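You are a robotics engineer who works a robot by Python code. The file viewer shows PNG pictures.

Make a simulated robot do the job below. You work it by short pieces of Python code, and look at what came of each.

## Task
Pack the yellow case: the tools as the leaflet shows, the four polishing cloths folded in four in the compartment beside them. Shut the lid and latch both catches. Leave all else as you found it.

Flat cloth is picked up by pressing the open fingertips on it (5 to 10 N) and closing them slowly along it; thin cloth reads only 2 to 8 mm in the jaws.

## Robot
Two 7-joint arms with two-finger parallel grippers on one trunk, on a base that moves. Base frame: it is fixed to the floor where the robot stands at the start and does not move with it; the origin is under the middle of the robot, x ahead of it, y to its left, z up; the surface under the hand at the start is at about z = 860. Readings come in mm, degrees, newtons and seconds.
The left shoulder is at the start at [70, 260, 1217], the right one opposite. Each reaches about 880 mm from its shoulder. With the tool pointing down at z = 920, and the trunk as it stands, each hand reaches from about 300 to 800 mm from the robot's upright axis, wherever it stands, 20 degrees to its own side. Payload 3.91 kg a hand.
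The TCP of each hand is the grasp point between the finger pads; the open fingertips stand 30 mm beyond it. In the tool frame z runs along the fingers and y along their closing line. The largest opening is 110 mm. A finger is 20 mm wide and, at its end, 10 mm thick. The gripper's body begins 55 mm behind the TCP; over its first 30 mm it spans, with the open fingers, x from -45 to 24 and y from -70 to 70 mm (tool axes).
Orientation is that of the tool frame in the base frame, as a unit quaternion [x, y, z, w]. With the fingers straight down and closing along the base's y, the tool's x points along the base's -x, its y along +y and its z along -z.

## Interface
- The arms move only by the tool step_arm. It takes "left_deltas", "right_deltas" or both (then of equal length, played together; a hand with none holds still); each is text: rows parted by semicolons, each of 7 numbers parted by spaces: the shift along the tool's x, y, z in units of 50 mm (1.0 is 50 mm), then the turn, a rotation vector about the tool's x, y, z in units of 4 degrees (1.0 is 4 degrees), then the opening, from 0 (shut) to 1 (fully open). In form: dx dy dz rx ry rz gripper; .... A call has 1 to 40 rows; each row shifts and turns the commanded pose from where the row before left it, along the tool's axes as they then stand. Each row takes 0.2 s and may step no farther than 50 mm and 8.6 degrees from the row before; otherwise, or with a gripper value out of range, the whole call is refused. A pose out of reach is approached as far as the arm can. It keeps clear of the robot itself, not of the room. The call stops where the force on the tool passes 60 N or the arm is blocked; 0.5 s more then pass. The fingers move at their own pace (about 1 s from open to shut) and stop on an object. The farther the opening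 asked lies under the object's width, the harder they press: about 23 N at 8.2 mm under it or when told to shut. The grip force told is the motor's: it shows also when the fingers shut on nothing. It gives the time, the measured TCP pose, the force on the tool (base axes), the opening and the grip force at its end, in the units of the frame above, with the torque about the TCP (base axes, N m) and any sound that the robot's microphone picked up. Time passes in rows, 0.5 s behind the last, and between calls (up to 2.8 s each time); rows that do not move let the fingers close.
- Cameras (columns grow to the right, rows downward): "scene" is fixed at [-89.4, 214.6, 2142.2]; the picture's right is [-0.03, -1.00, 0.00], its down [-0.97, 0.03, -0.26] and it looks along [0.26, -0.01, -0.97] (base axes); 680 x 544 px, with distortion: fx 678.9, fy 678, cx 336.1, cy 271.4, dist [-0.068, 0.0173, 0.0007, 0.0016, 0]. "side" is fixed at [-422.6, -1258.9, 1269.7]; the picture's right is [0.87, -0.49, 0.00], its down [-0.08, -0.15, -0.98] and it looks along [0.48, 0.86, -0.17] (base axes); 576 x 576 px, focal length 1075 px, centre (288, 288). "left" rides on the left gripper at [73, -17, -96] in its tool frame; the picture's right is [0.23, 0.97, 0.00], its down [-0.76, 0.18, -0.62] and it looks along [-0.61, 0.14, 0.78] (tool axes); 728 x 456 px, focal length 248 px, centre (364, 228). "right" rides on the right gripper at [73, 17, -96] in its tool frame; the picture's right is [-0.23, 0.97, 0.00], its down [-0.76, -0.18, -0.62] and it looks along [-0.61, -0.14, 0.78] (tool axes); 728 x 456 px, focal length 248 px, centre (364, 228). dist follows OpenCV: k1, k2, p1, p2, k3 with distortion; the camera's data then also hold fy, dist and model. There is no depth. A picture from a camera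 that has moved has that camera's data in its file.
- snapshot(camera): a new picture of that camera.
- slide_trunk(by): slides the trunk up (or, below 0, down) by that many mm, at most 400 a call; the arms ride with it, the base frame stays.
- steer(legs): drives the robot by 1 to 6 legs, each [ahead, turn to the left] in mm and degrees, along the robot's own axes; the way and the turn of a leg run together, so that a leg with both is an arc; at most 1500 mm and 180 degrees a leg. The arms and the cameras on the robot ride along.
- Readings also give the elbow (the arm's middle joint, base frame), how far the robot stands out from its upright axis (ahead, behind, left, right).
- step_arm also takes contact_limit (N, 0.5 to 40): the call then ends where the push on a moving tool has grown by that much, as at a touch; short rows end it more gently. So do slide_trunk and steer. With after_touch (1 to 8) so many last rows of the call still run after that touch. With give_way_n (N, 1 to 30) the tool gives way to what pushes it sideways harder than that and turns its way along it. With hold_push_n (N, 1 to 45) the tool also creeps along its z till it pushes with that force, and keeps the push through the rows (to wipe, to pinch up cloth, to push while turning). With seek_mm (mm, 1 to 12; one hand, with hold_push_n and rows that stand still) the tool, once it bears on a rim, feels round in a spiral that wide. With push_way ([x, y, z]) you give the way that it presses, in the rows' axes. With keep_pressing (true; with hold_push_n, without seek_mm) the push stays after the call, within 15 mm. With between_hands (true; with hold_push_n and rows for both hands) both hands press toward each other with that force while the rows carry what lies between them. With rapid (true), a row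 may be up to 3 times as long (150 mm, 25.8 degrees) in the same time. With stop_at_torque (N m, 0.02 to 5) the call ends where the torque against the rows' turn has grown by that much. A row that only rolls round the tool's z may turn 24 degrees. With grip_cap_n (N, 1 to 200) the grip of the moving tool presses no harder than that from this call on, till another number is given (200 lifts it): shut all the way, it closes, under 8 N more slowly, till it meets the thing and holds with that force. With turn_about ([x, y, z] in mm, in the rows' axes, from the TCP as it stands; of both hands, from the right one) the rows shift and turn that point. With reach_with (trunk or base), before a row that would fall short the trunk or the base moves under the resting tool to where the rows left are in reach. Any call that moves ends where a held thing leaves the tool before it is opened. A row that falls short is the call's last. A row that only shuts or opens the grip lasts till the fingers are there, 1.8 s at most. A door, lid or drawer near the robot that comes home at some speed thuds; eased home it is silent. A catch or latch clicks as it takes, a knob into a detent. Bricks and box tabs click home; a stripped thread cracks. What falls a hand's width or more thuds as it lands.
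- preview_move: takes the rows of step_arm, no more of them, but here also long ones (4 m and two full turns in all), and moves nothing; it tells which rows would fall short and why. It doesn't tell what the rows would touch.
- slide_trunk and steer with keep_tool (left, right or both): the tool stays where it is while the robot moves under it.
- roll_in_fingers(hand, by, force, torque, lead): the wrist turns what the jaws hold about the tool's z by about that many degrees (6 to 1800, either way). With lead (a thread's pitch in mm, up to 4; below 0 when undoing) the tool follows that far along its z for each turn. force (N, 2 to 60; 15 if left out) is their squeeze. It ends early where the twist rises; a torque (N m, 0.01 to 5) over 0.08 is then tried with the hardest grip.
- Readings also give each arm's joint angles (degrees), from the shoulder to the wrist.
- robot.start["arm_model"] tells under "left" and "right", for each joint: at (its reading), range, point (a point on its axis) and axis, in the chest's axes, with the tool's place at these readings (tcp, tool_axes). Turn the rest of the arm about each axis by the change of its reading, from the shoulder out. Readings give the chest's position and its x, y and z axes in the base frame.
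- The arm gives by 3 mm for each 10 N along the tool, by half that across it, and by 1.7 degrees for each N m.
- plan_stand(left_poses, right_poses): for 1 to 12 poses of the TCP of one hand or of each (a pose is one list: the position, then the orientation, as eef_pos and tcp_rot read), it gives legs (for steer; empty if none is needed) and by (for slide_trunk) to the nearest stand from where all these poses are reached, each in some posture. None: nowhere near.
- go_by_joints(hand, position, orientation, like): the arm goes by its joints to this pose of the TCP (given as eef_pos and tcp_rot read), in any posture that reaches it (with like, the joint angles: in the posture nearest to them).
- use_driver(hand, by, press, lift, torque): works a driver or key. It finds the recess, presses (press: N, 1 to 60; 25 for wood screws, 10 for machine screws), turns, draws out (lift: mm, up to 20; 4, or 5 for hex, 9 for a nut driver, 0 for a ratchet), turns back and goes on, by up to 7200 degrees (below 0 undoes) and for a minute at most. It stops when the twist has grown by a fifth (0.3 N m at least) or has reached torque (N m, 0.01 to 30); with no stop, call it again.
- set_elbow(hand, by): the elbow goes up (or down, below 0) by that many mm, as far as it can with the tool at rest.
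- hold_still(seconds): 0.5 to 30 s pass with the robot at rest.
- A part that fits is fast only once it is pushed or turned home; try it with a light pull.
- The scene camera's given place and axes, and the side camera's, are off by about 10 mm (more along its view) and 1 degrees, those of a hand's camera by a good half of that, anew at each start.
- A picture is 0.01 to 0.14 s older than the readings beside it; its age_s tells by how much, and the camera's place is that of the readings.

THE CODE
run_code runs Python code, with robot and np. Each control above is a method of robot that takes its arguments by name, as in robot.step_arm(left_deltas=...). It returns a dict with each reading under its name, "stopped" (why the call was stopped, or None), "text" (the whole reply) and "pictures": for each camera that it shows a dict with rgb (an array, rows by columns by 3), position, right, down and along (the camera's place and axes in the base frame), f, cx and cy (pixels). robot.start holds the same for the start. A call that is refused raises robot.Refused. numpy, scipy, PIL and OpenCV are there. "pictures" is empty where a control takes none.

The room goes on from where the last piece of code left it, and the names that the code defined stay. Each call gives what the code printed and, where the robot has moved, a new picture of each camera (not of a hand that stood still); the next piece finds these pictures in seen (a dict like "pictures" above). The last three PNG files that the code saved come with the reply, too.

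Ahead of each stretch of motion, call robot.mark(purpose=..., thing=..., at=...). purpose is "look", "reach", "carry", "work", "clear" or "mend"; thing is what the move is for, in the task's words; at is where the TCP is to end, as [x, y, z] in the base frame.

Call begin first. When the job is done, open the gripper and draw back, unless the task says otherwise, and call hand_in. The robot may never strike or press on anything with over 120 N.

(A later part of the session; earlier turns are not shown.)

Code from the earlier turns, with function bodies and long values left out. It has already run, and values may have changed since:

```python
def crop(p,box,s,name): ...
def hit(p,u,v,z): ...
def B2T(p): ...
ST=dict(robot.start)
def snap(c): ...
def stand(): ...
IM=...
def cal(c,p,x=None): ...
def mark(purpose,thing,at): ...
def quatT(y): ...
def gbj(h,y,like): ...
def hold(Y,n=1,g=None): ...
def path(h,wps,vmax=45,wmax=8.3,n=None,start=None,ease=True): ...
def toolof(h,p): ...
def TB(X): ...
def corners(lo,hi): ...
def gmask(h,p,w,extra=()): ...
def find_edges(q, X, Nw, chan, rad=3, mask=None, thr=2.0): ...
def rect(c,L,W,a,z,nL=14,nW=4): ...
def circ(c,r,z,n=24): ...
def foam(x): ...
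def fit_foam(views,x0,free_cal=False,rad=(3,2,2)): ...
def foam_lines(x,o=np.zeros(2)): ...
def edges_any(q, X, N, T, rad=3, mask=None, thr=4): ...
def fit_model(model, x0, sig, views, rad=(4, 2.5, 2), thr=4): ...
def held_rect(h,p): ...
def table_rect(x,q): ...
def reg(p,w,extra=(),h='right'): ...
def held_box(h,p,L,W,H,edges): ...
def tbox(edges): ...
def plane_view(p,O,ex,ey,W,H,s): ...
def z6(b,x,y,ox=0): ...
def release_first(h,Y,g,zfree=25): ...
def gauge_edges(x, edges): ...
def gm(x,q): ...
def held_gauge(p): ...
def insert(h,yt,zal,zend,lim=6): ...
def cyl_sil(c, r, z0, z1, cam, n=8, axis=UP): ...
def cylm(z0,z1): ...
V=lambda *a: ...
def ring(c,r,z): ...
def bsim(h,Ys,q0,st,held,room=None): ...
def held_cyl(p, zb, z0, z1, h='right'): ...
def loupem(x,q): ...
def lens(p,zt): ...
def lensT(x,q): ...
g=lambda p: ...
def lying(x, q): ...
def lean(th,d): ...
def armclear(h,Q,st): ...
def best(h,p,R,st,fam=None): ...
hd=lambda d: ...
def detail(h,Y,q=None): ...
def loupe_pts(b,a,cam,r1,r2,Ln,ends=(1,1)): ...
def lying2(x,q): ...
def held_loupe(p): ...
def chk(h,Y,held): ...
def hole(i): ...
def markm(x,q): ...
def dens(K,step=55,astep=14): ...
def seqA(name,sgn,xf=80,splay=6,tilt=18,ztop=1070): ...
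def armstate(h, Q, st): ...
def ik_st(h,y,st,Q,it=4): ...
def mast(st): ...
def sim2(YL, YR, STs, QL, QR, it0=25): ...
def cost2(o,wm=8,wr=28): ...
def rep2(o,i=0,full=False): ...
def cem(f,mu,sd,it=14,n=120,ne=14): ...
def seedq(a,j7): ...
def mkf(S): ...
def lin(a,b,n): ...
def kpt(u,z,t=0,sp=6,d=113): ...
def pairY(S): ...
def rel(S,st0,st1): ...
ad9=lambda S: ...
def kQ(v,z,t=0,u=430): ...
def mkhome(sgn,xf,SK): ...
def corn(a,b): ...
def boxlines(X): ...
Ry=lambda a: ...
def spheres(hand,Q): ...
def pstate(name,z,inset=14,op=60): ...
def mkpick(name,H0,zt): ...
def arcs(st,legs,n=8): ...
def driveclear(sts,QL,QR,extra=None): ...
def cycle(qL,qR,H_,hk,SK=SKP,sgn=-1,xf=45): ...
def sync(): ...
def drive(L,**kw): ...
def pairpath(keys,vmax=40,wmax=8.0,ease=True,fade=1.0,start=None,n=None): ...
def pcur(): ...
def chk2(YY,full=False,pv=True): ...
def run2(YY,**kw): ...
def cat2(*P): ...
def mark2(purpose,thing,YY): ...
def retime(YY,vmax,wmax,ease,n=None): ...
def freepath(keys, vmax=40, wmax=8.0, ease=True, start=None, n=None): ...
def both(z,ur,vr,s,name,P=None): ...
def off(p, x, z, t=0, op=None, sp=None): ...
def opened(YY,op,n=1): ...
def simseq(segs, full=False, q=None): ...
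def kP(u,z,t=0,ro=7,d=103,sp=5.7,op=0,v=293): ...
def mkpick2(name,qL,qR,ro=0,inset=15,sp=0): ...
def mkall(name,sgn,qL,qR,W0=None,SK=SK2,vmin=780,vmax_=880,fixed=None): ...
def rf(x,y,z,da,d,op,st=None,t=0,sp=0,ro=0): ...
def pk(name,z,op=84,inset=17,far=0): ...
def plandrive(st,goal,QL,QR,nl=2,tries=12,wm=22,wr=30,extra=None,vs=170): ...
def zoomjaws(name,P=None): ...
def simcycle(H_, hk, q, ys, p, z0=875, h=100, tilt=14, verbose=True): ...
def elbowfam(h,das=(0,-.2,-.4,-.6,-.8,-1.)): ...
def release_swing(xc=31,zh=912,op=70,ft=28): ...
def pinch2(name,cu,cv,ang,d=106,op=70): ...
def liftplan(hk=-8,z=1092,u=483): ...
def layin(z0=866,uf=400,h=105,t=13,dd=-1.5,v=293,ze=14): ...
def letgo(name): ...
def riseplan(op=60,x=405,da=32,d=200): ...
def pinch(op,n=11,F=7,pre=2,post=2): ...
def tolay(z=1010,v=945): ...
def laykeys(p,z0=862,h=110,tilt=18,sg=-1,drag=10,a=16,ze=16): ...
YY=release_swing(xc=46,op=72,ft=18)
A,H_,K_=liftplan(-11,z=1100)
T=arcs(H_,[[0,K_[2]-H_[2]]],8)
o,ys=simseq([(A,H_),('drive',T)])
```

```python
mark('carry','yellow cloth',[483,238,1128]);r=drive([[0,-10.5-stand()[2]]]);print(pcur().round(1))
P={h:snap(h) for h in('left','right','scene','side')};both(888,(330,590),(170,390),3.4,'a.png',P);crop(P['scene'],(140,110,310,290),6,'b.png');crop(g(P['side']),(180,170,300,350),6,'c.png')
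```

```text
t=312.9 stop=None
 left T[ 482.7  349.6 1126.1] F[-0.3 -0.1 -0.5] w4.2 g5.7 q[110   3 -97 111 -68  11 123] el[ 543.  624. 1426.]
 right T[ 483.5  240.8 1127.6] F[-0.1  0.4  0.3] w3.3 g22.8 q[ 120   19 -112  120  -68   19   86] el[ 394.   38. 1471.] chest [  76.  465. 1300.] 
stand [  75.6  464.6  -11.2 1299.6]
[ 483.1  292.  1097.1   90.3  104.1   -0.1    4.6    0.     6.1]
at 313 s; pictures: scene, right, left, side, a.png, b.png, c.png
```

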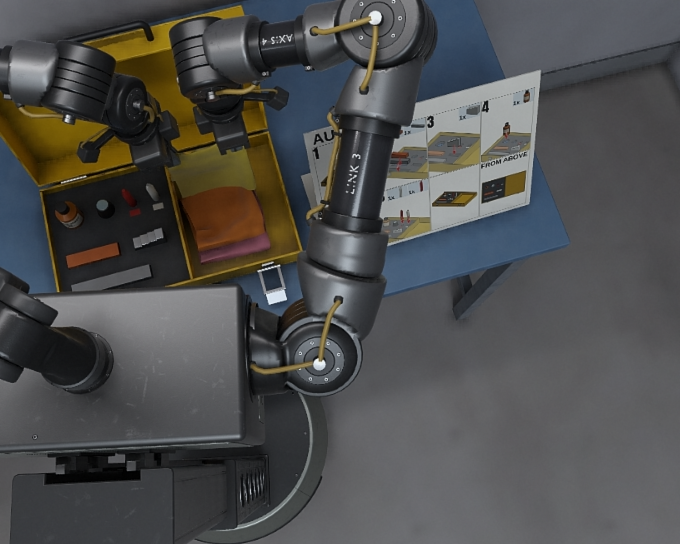

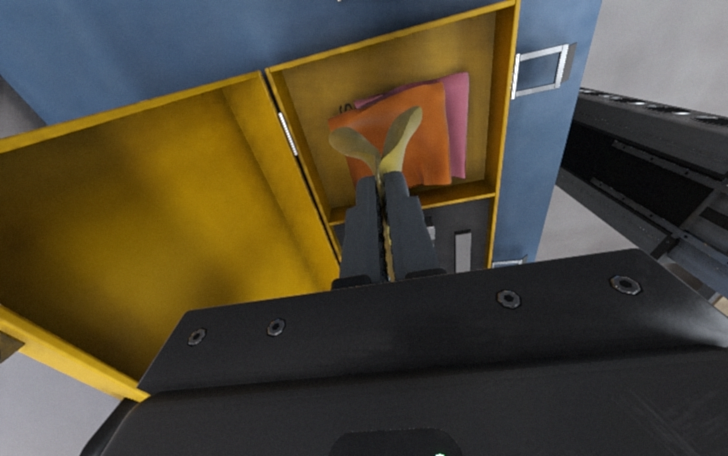

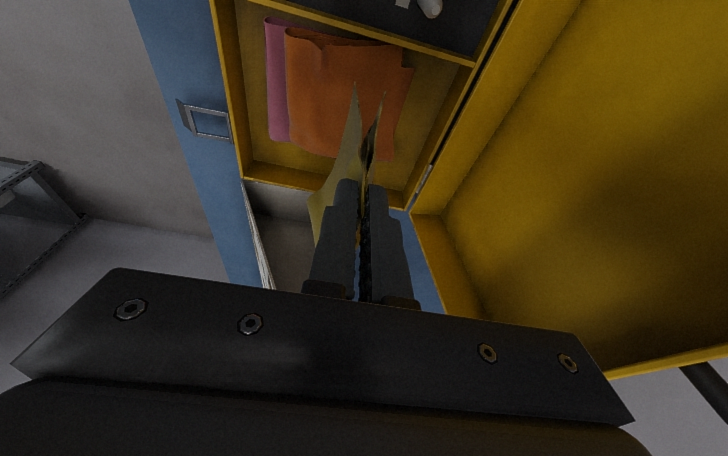

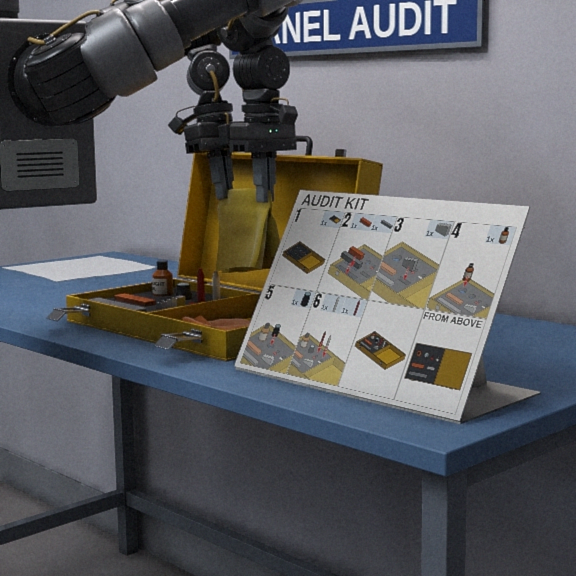

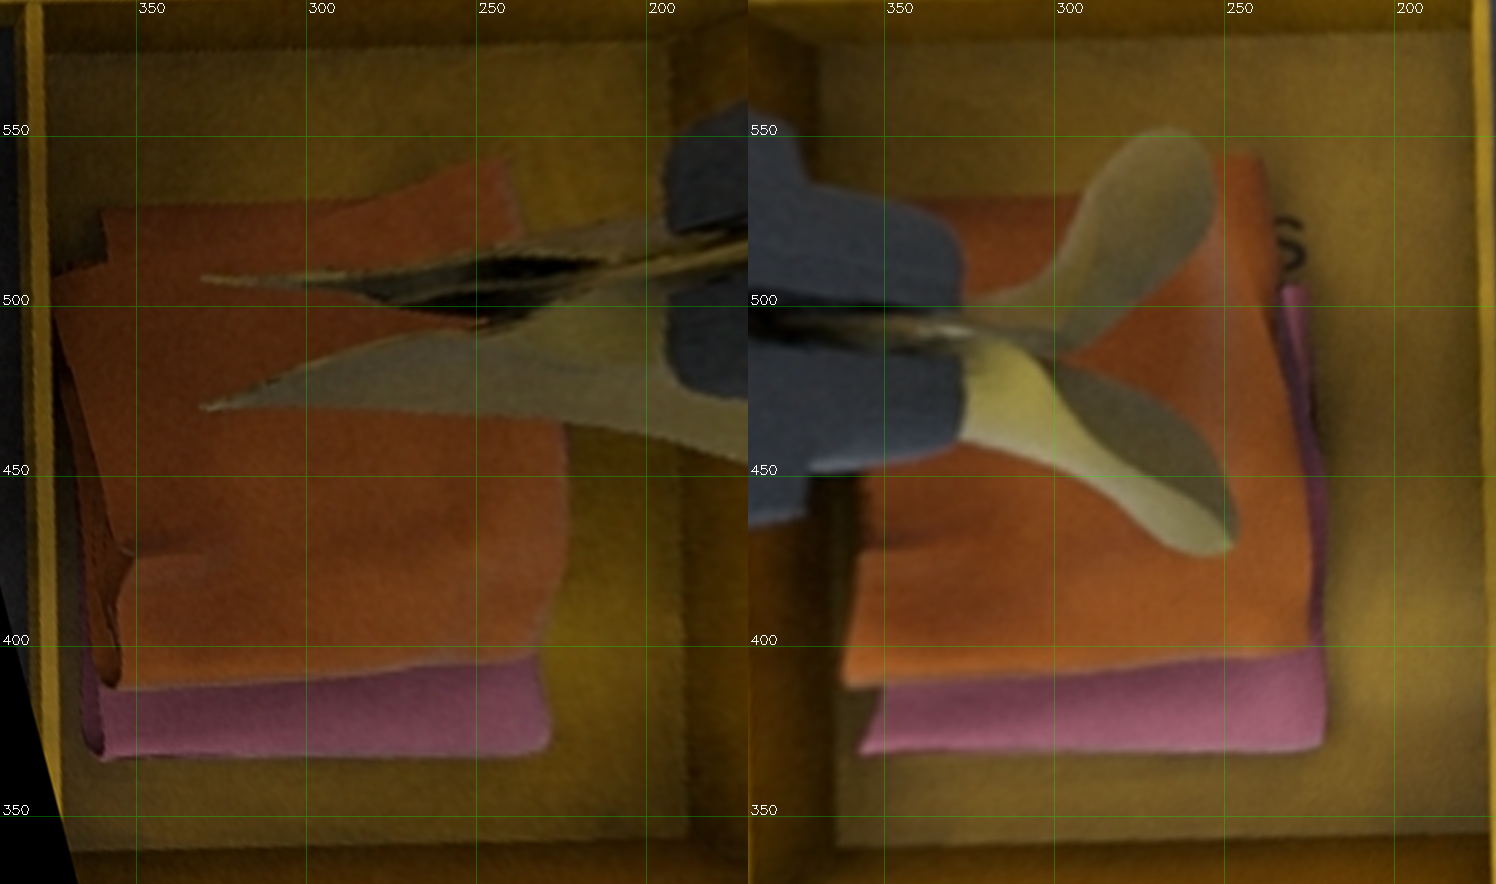

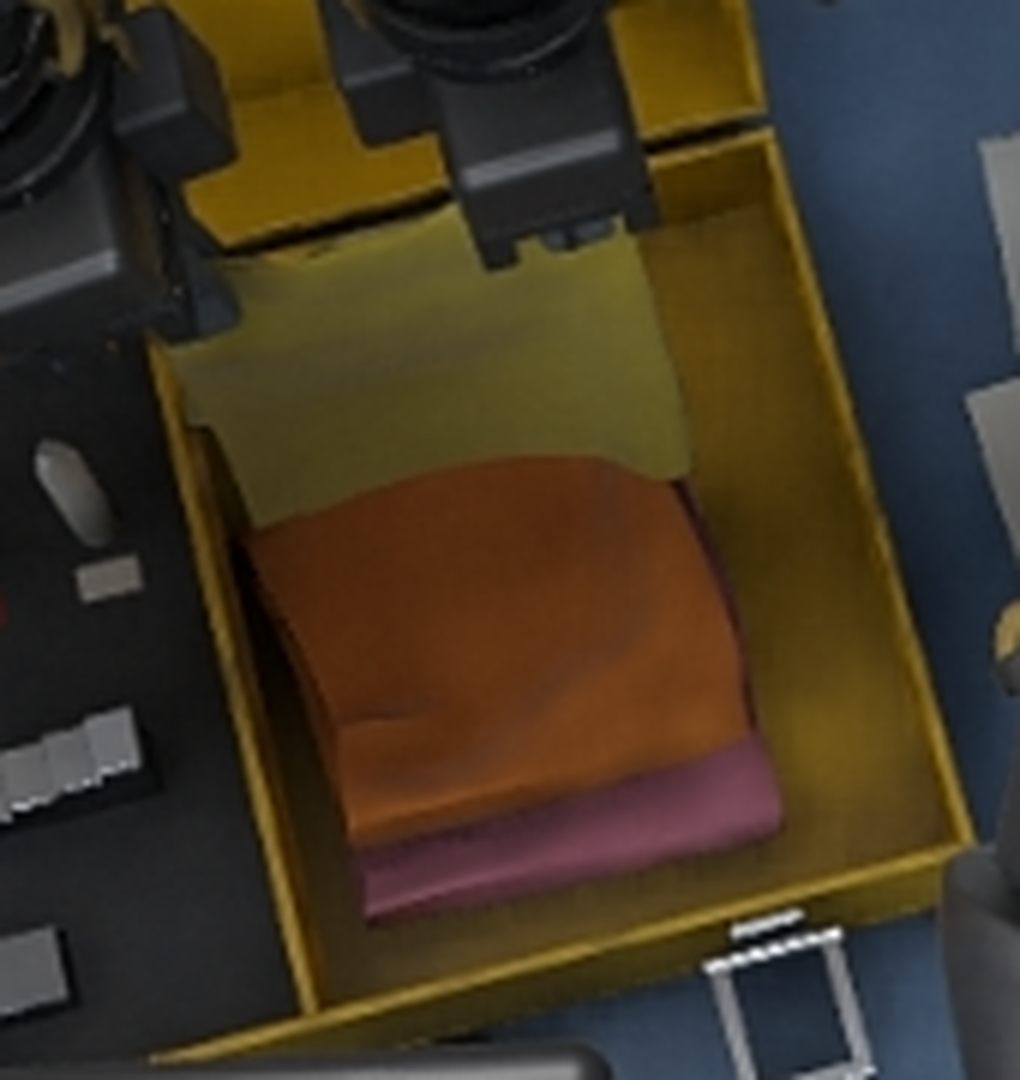

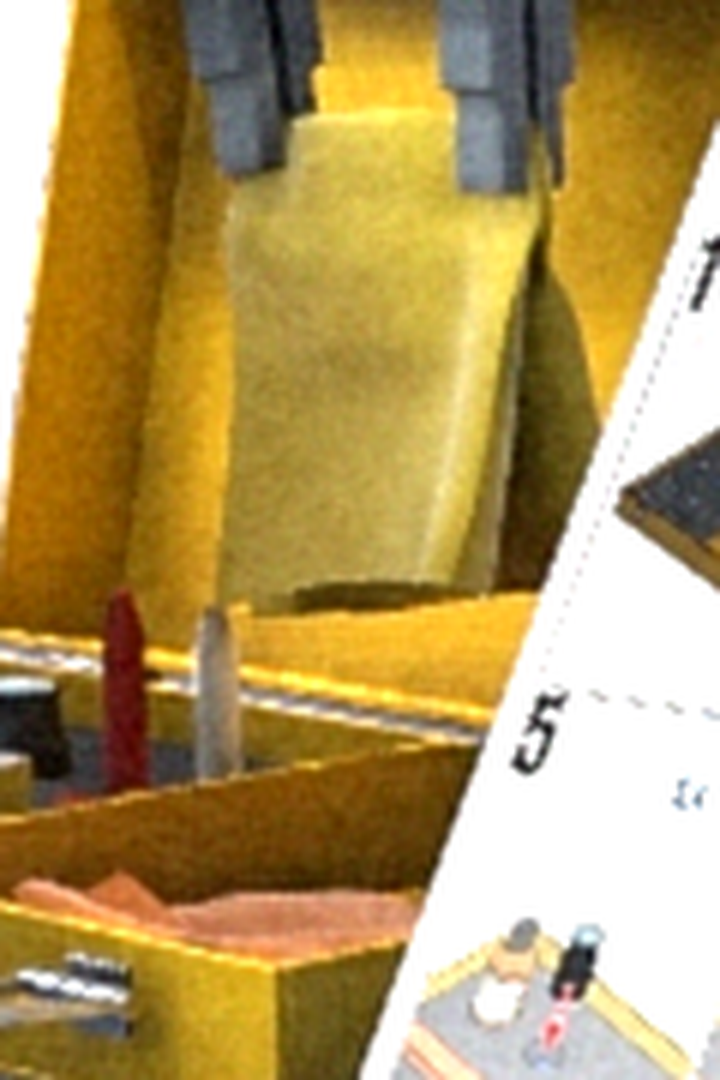

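```python
def layin(z0=866,uf=400,h=105,t=13,dd=-1,v=293,ze=14,dv=-8):
    p=pcur();d=p[4]+dd;k=lambda u,z,t,f=0:kP(u,z,t,d=d,v=v+dv*f)
    return pairpath([p,k(min(uf+118,530),z0+h+60,t*.4,.5),k(uf+133,z0+h+28,t*.8,1),k(uf+123,z0+h+2,t,1),k(uf+92,z0+h-18,t,.45),k(uf+52,z0+57,t),k(uf+20,z0+ze+13,t),k(uf,z0+ze,t)],vmax=20)
YY=layin(z0=887,uf=420,h=108,v=295,ze=15);o=chk2(YY);print(o['drR'].round())
if o['drR'].min()>10 and o['drL'].min()>15: mark2('carry','yellow cloth',YY);r=run2(YY)
P={h:snap(h) for h in('left','right')};crop(g(P['right']),(180,120,440,310),5,'a.png')
```

```text
16 rows
  L margin 11 (j2 @16) room 29 (lidtop @5) body 2 maxdq 4 [110.   3. -97. 111. -68.  11. 123.] [  90.  -12. -116.  117.  -68.  -30.  139.]
  R margin 11 (j4 @16) room 13 (leaflet @10) body 49 maxdq 5 [ 120.   19. -112.  120.  -68.   19.   86.] [  95.   12. -127.  133.  -63.  -33.  103.]
  arms 19 @16 mast 174
every row is in reach
[[84. 76. 61. 47. 36. 29. 32. 25. 16. 13. 13. 14. 15. 16. 18. 21. 23.]]
t=317.0 stop=None
 left T[411.9 352.1 930.1] F[ 0.1 -0.2 -0.2] w4.2 g5.5 q[  89  -12 -116  117  -69  -30  139] el[ 531.  530. 1281.]
 right T[414.3 242.6 930.8] F[0.2 0.6 0.3] w3.3 g23.2 q[  94   13 -126  133  -64  -33  102] el[ 448.   62. 1309.] chest [  75.  464. 1299.] {"left joints allow a turn about the tool's z of": [180.0, -30.0], "right joints allow a turn about the tool's z of": [70.0, -270.0]}
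 pair [419.8 293.9 901.6  91.4 103.5  13.    5.8   0.    6.9]
at 317 s; pictures: scene, right, left, side, a.png
```

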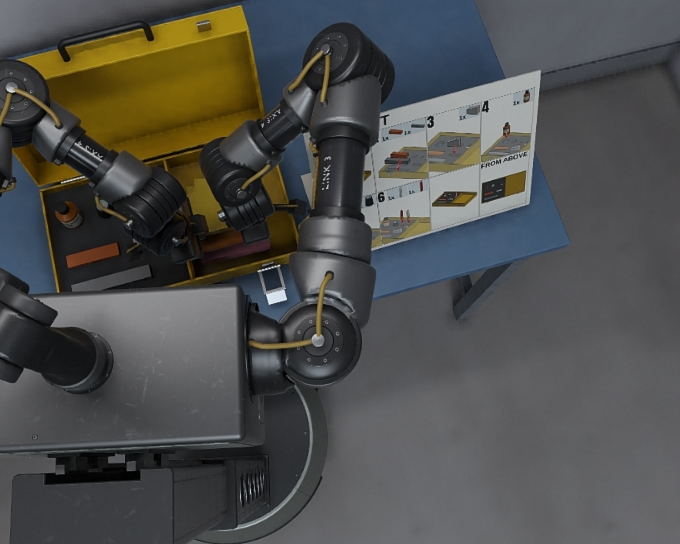

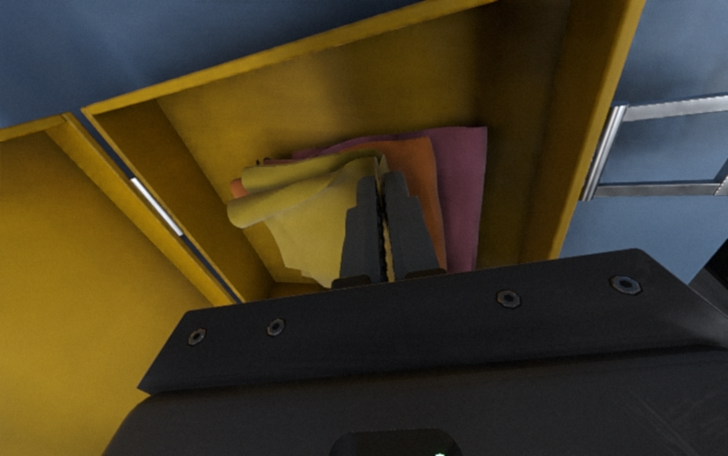

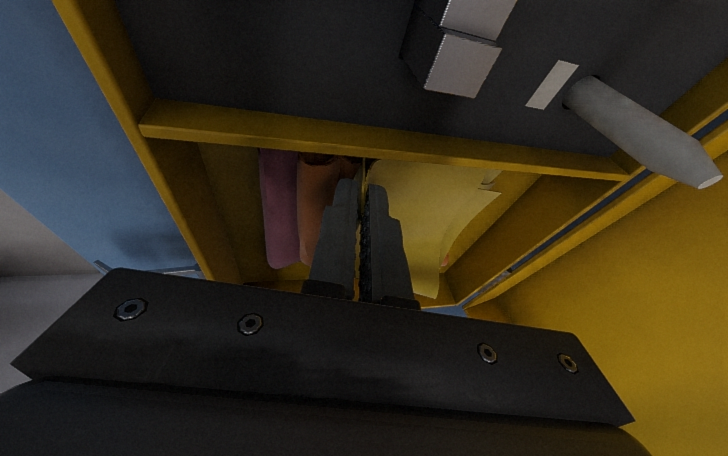

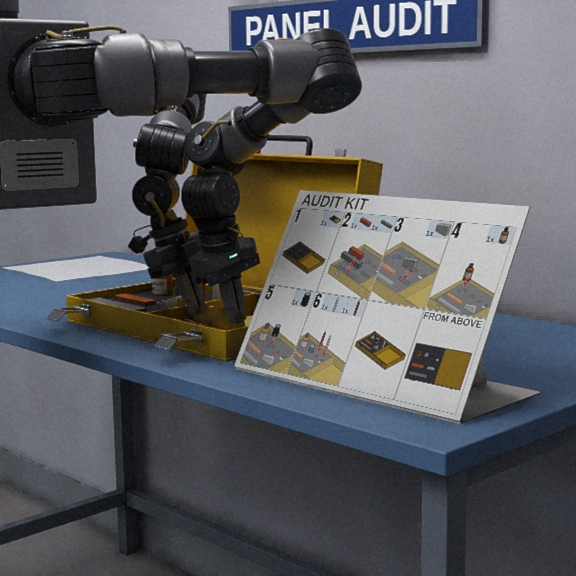

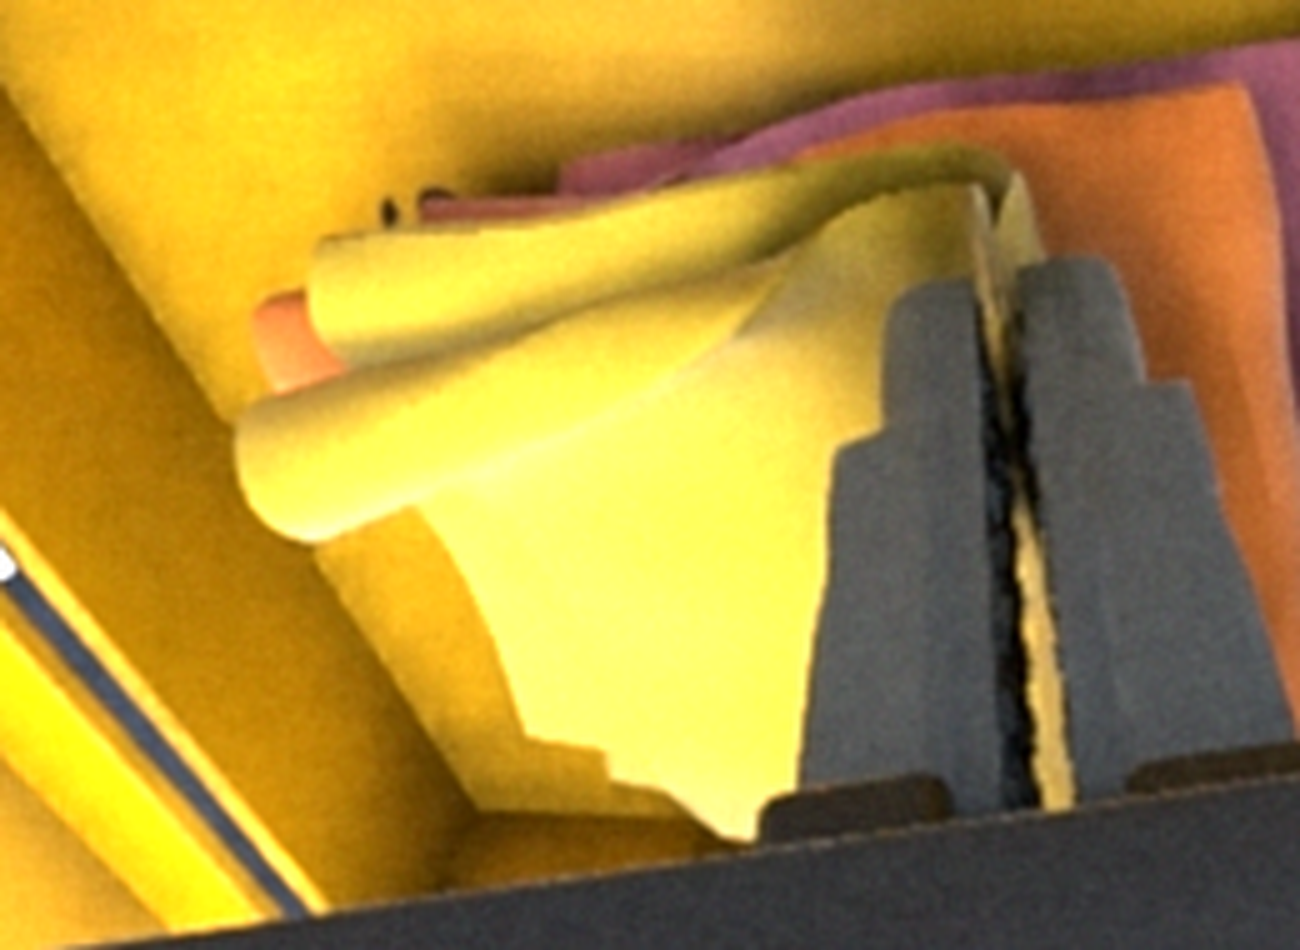

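```python
letgo('yellow cloth')
P={h:snap(h) for h in('left','right','side')};both(897,(340,590),(180,390),3.5,'a.png',P);crop(g(P['right']),(180,60,480,310),4,'b.png');crop(g(P['side']),(170,280,280,360),10,'c.png')
```

```text
5 rows
  L margin 10 (j2 @2) room 48 (case @1) body 1 maxdq 5 [  89.  -12. -116.  117.  -69.  -30.  139.] [  95.   -5. -107.  123.  -68.  -18.  138.]
  R margin 5 (j4 @3) room 22 (leaflet @1) body 48 maxdq 9 [  94.   13. -126.  133.  -64.  -33.  102.] [ 104.   15. -121.  135.  -63.  -14.  102.]
  arms 18 @2 mast 174
t=318.9 stop=None
 left T[408.  362.  991.3] F[-0.2 -0.3 -0.3] w45.3 g0.0 q[  96   -6 -107  123  -67  -18  138] el[ 548.  568. 1328.]
 right T[410.3 243.  992. ] F[-0.1  0.5  0.3] w45.3 g0.0 q[ 105   15 -122  135  -62  -13  102] el[ 437.   55. 1378.] chest [  75.  464. 1299.] {"left joints allow a turn about the tool's z of": [310.0, -30.0], "right joints allow a turn about the tool's z of": [70.0, -270.0]}
 pair [411.8 298.8 962.1  91.2 113.2   5.    5.6  46.    7.1]
at 319 s; pictures: scene, right, left, side, a.png, b.png, c.png
```

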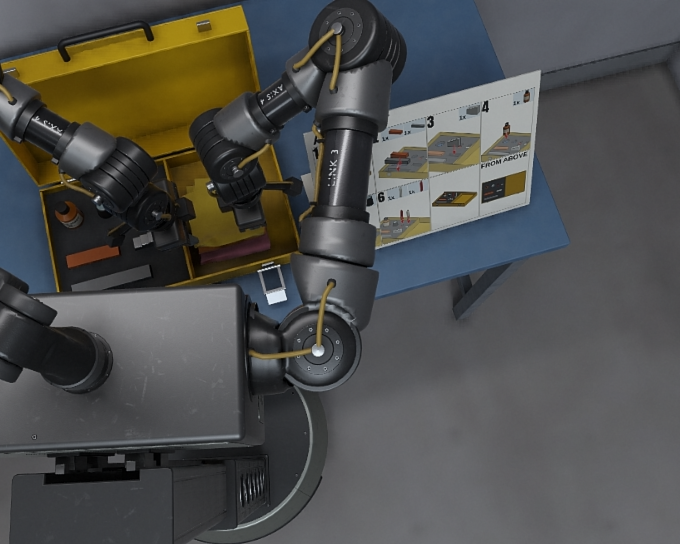

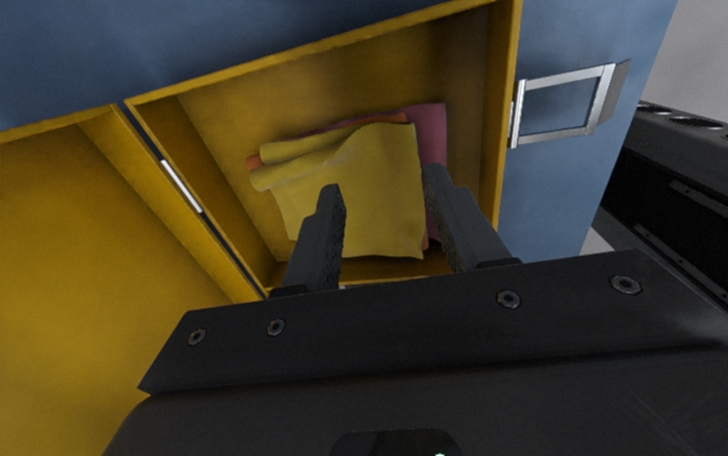

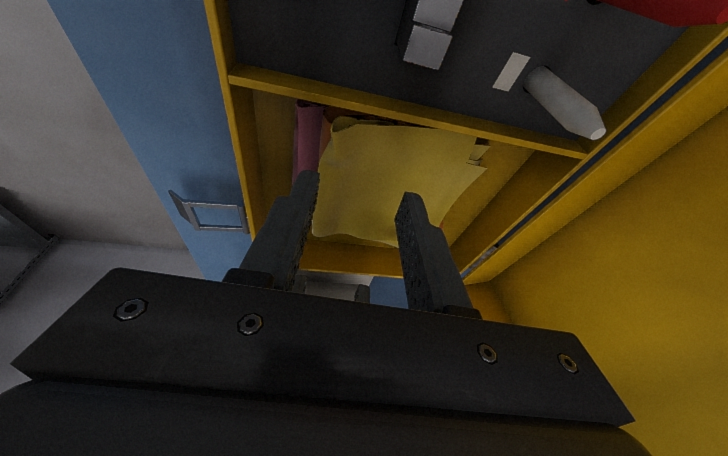

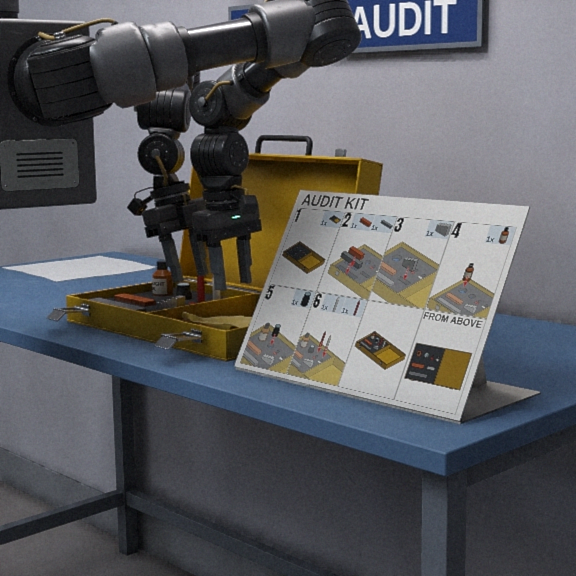

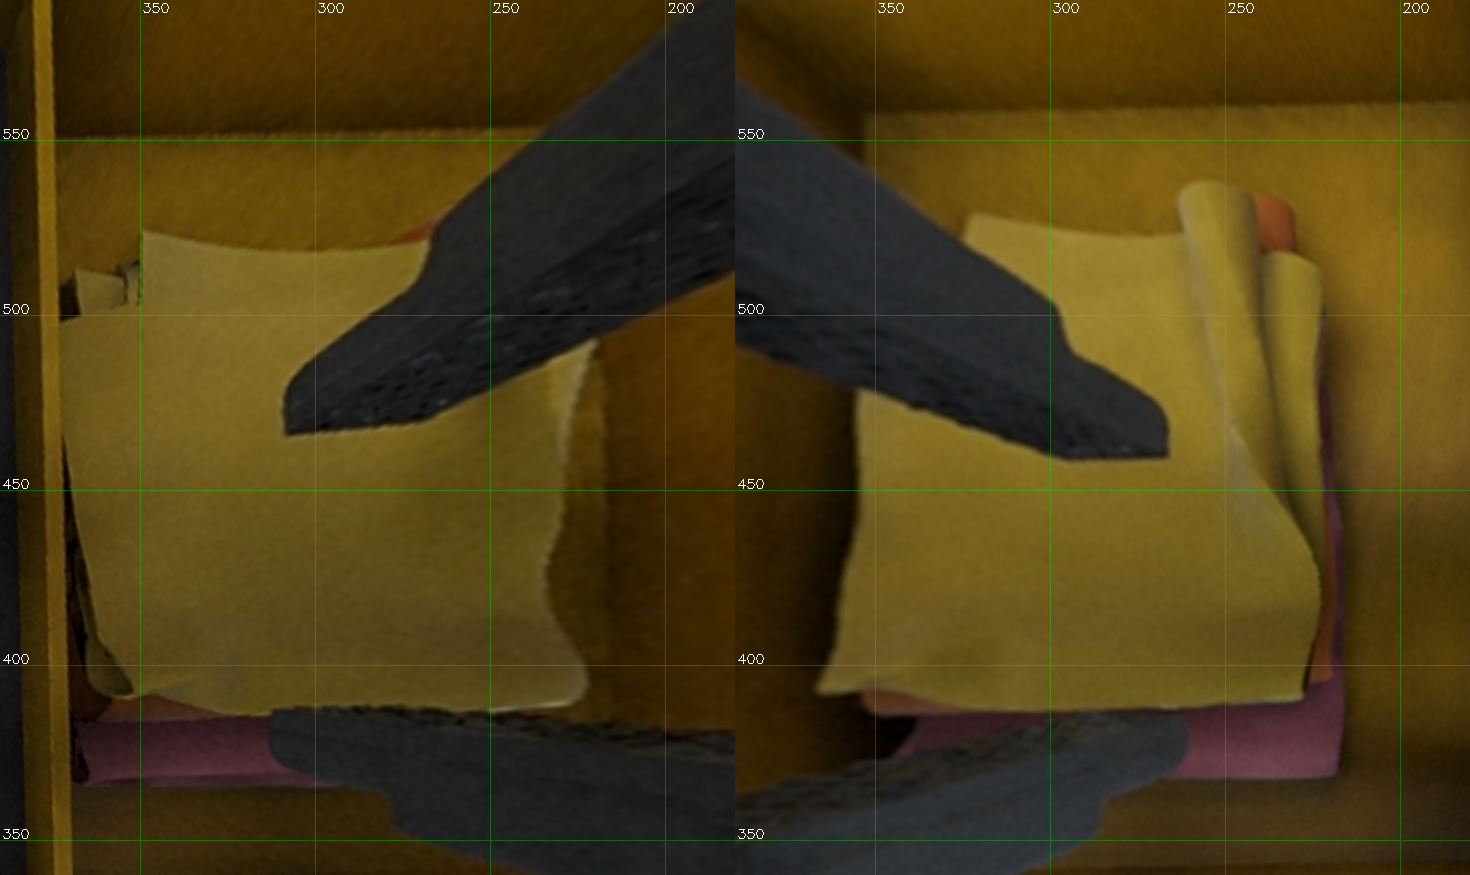

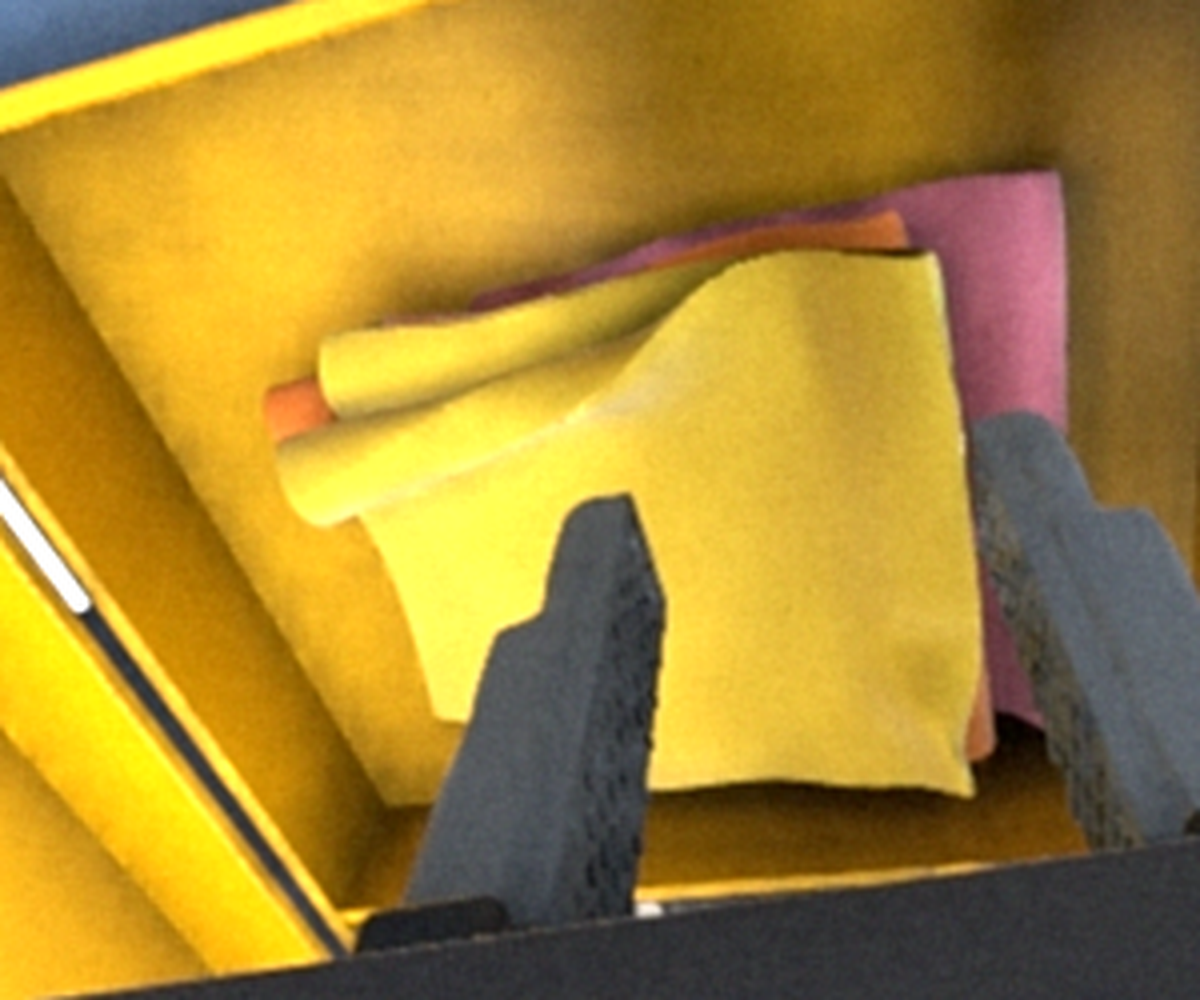

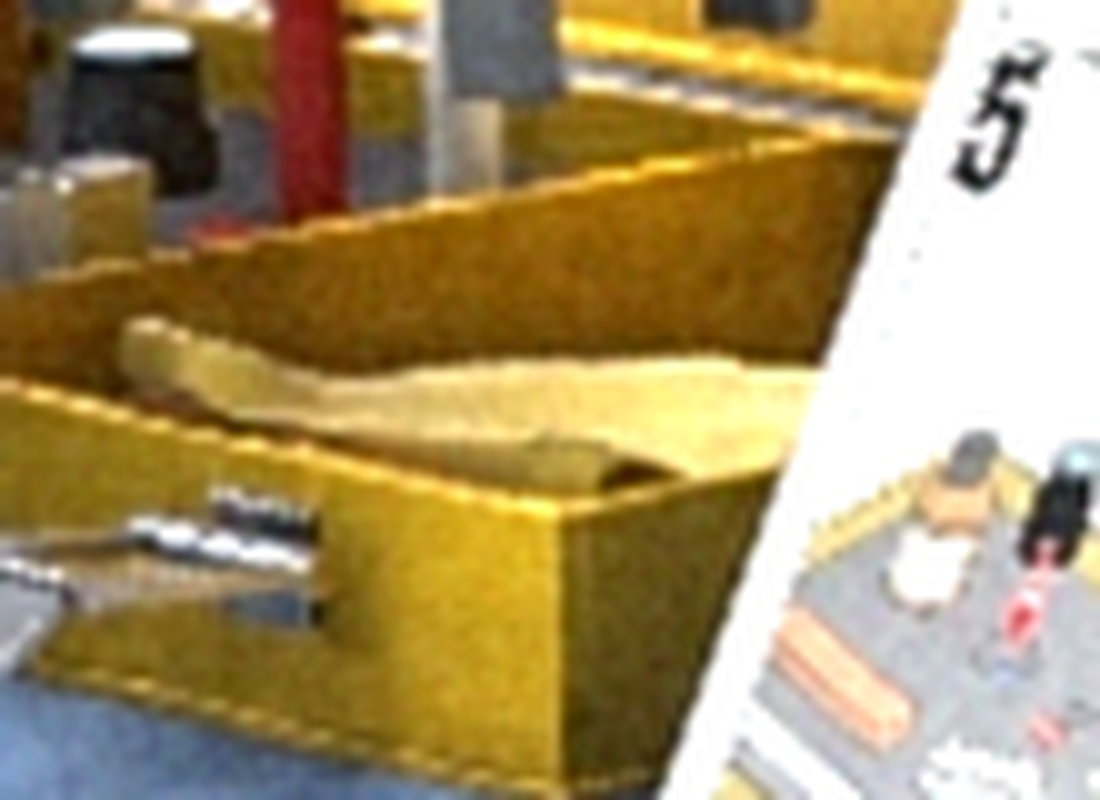

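```python
A=riseplan(op=72,da=32);o=chk2(A,pv=False);qL1,qR1=o['QL'][0,-1],o['QR'][0,-1];st=stand()
for L in([[0,102],[285,0],[215,-57]],[[0,102],[270,0],[215,-57]],[[0,103],[280,0],[215,-58]]):
    T=arcs(st,L);print(L,T[-1].round(1),[x.min().round() for x in driveclear(T,qL1,qR1)])
    o,ys=simseq([(A,st),('drive',T)]) if False else (None,None)
    c,o=mkpick2('white',qL1,qR1,ro=1.5,sp=-1.5,inset=17)(T[-1:,:3]);print('  L',o['mgL'].min().round(),o['dbL'].min().round(),'R',o['mgR'].min().round(),o['dbR'].min().round(),o['drR'].min().round(),o['QL'][0,1].round(),o['QR'][0,1].round())
```

```text
6 rows
  L margin 13 (j4 @6) room 101 (white_in @0) body 14 maxdq 6 [  96.   -5. -107.  123.  -67.  -18.  138.] [ 104.    7. -105.  131.  -71.    2.  154.]
  R margin 9 (j4 @0) room 38 (leaflet @3) body 42 maxdq 9 [ 105.   15. -122.  135.  -62.  -13.  102.] [ 110.   11. -118.  112.  -61.    9.   67.]
  arms 35 @0 mast 174
[[0, 102], [285, 0], [215, -57]] [ 167.5  931.7   33.8 1299.3] [np.float64(74.0), np.float64(30.0), np.float64(29.0)]
  L 13.0 11.0 R 14.0 27.0 31.0 [  86.   -7. -116.   83.  -64.   -1.  145.] [  88.   -1. -140.   46.  -48.   28.    5.]
[[0, 102], [270, 0], [215, -57]] [ 167.7  916.7   33.8 1299.3] [np.float64(74.0), np.float64(30.0), np.float64(30.0)]
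  L 13.0 15.0 R 12.0 21.0 31.0 [  86.   -5. -116.   83.  -64.   -1.  143.] [  87.   -4. -142.   40.  -49.   32.    4.]
[[0, 103], [280, 0], [215, -58]] [ 160.9  927.1   33.8 1299.3] [np.float64(74.0), np.float64(30.0), np.float64(32.0)]
  L 13.0 11.0 R 12.0 24.0 31.0 [  86.   -7. -116.   81.  -64.   -0.  143.] [  87.   -2. -142.   41.  -48.   31.    4.]
at 319 s; pictures: none, as the robot has not moved
```

```python
mark2('clear','yellow cloth',A);r=run2(A)
P={c:snap(c) for c in('right',)};crop(g(P['right']),(280,0,600,240),4,'a.png')
L=[[0,102.5],[288,0],[215,-57]];T=arcs(stand(),L);print(T[-1].round(1),[x.min().round() for x in driveclear(T,ST['left_joint angles'],ST['right_joint angles'])])
mark('reach','white cloth',[600,1110,1040]);r=drive(L)
```

```text
t=321.3 stop=None
 left T[ 434.8  468.6 1040.1] F[ 0.  -0.2 -0.2] w72.0 g0.1 q[ 106    7 -107  132  -69    2  155] el[ 558.  648. 1392.]
 right T[ 506.2  283.1 1039.4] F[0.  0.1 0.6] w72.3 g0.0 q[ 110   11 -118  112  -60    9   67] el[ 437.   83. 1414.] chest [  75.  464. 1299.] {"left joints allow a turn about the tool's z of": [320.0, -10.0], "right joints allow a turn about the tool's z of": [110.0, -240.0]}
 pair [ 470.6  375.9 1009.8  111.   198.8    0.2    0.    72.    -0. ]
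[ 163.4  935.2   34.3 1299.2] [np.float64(74.0), np.float64(30.0), np.float64(32.0)]
t=330.3 stop=None
 left T[ 420.6 1193.1 1040.5] F[-0.7 -0.3 -0.1] w72.0 g0.0 q[ 105    7 -107  132  -69    2  155] el[ 384. 1408. 1391.]
 right T[ 602.6 1111.  1039.5] F[-0.   0.3  0.6] w72.3 g0.0 q[ 110   11 -118  112  -60    9   67] el[ 694.  919. 1413.] chest [ 168.  938. 1299.] 
stand [ 167.5  938.    33.2 1299.2]
at 330 s; pictures: scene, right, left, side, a.png
```

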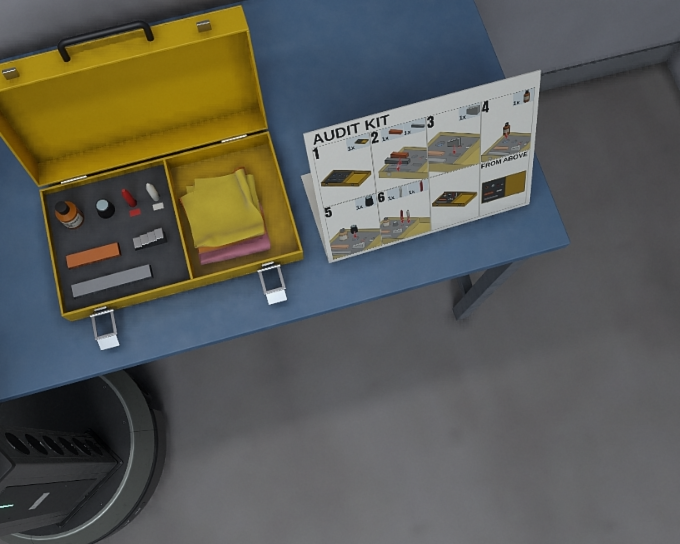

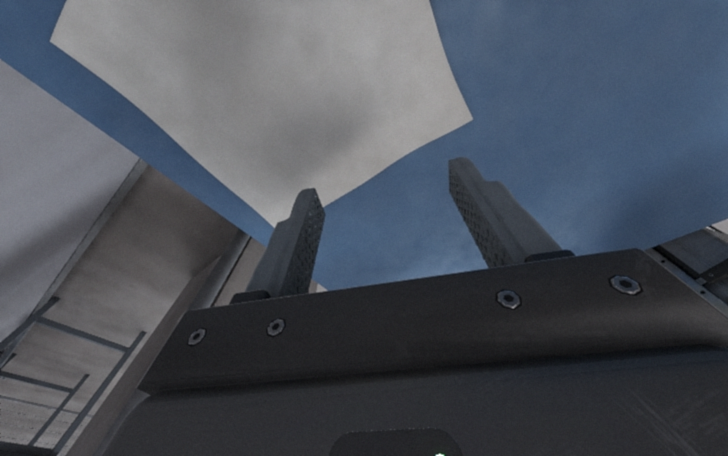

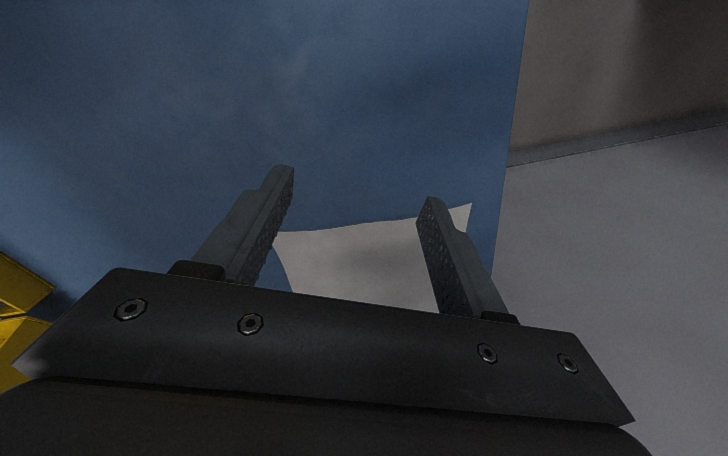

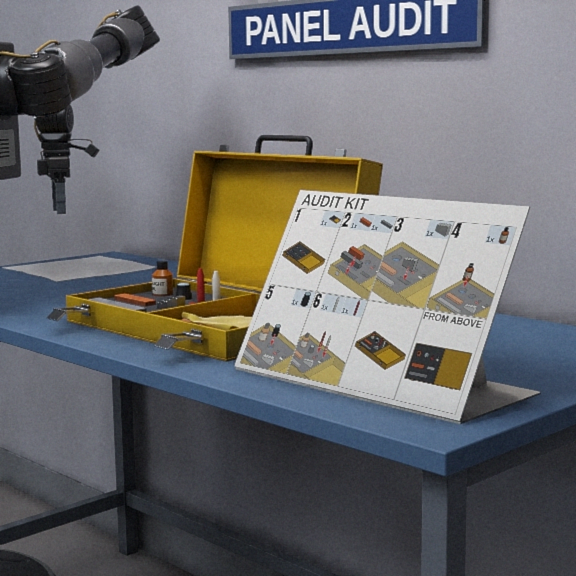

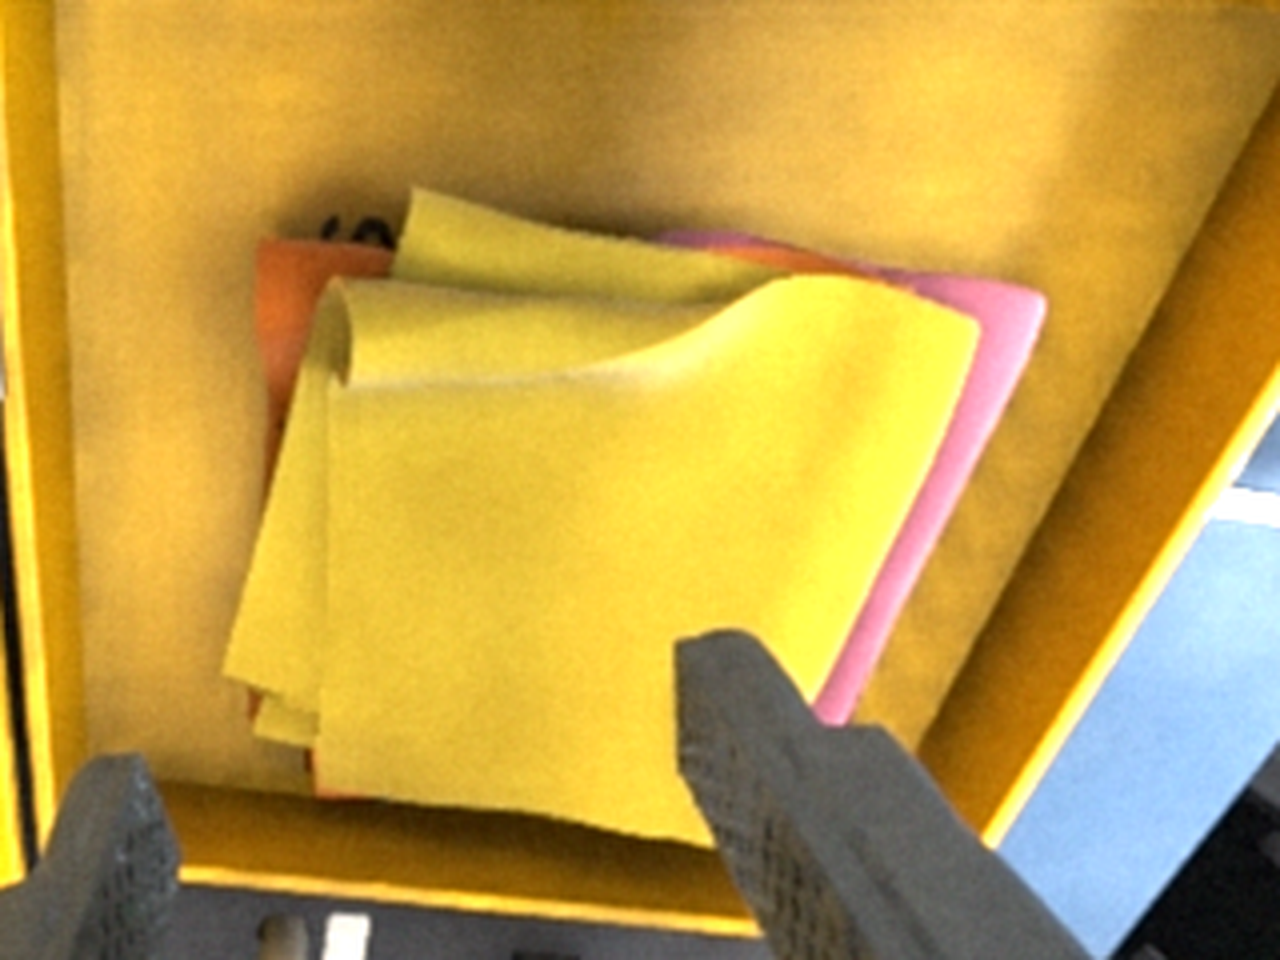

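```python
IM['S14']=('scene',seen['scene']);IM['Sd14']=('side',seen['side'])
pl=cal('left',seen['left']);crop(g(seen['left']),(480,90,728,200),5,'b.png')
for px in((515,153),(720,113),(515,165),(720,122)): print(px,B2T(hit(pl,*px,0)).round(),B2T(hit(pl,*px,100)).round())
YY=freepath([pk('white',905,op=72,far=3)]);o=chk2(YY)
mark2('reach','white cloth',YY);r=run2(YY)
P={h:snap(h) for h in('left','right')};both(862,(500,940),(990,1350),2.1,'a.png',P)
```

```text
(515, 153) [ 928. 1823.    0.] [ 877. 1769.  100.]
(720, 113) [ 917. 2654.    0.] [ 867. 2527.  100.]
(515, 165) [ 992. 1833.    0.] [ 935. 1778.  100.]
(720, 122) [ 959. 2679.    0.] [ 906. 2549.  100.]
8 rows
  L margin 12 (j4 @0) room 116 (table @8) body 13 maxdq 7 [ 105.    7. -107.  132.  -69.    2.  155.] [  92.   -7. -114.   88.  -66.    2.  149.]
  R margin 14 (j3 @8) room 31 (wall @8) body 30 maxdq 11 [ 110.   11. -118.  112.  -61.    9.   67.] [  95.    1. -140.   54.  -49.   28.    7.]
  arms 85 @8 mast 30
every row is in reach
t=332.4 stop=None
 left T[ 569.6 1171.1  935. ] F[0.  0.  0.2] w72.0 g0.1 q[  91   -6 -114   88  -66    2  149] el[ 435. 1340. 1296.]
 right T[ 818.9 1161.5  934.6] F[-0.2  0.3  0.6] w72.3 g0.1 q[  91    4 -127   49  -60   21   -3] el[ 686.  968. 1286.] chest [ 169.  938. 1300.] {"left joints allow a turn about the tool's z of": [340.0, -30.0], "right joints allow a turn about the tool's z of": [200.0, -180.0]}
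 pair [ 695.  1166.2  904.8  177.8  251.1   -0.    -1.5   72.     1.4]
at 332 s; pictures: scene, right, left, side, b.png, a.png
```

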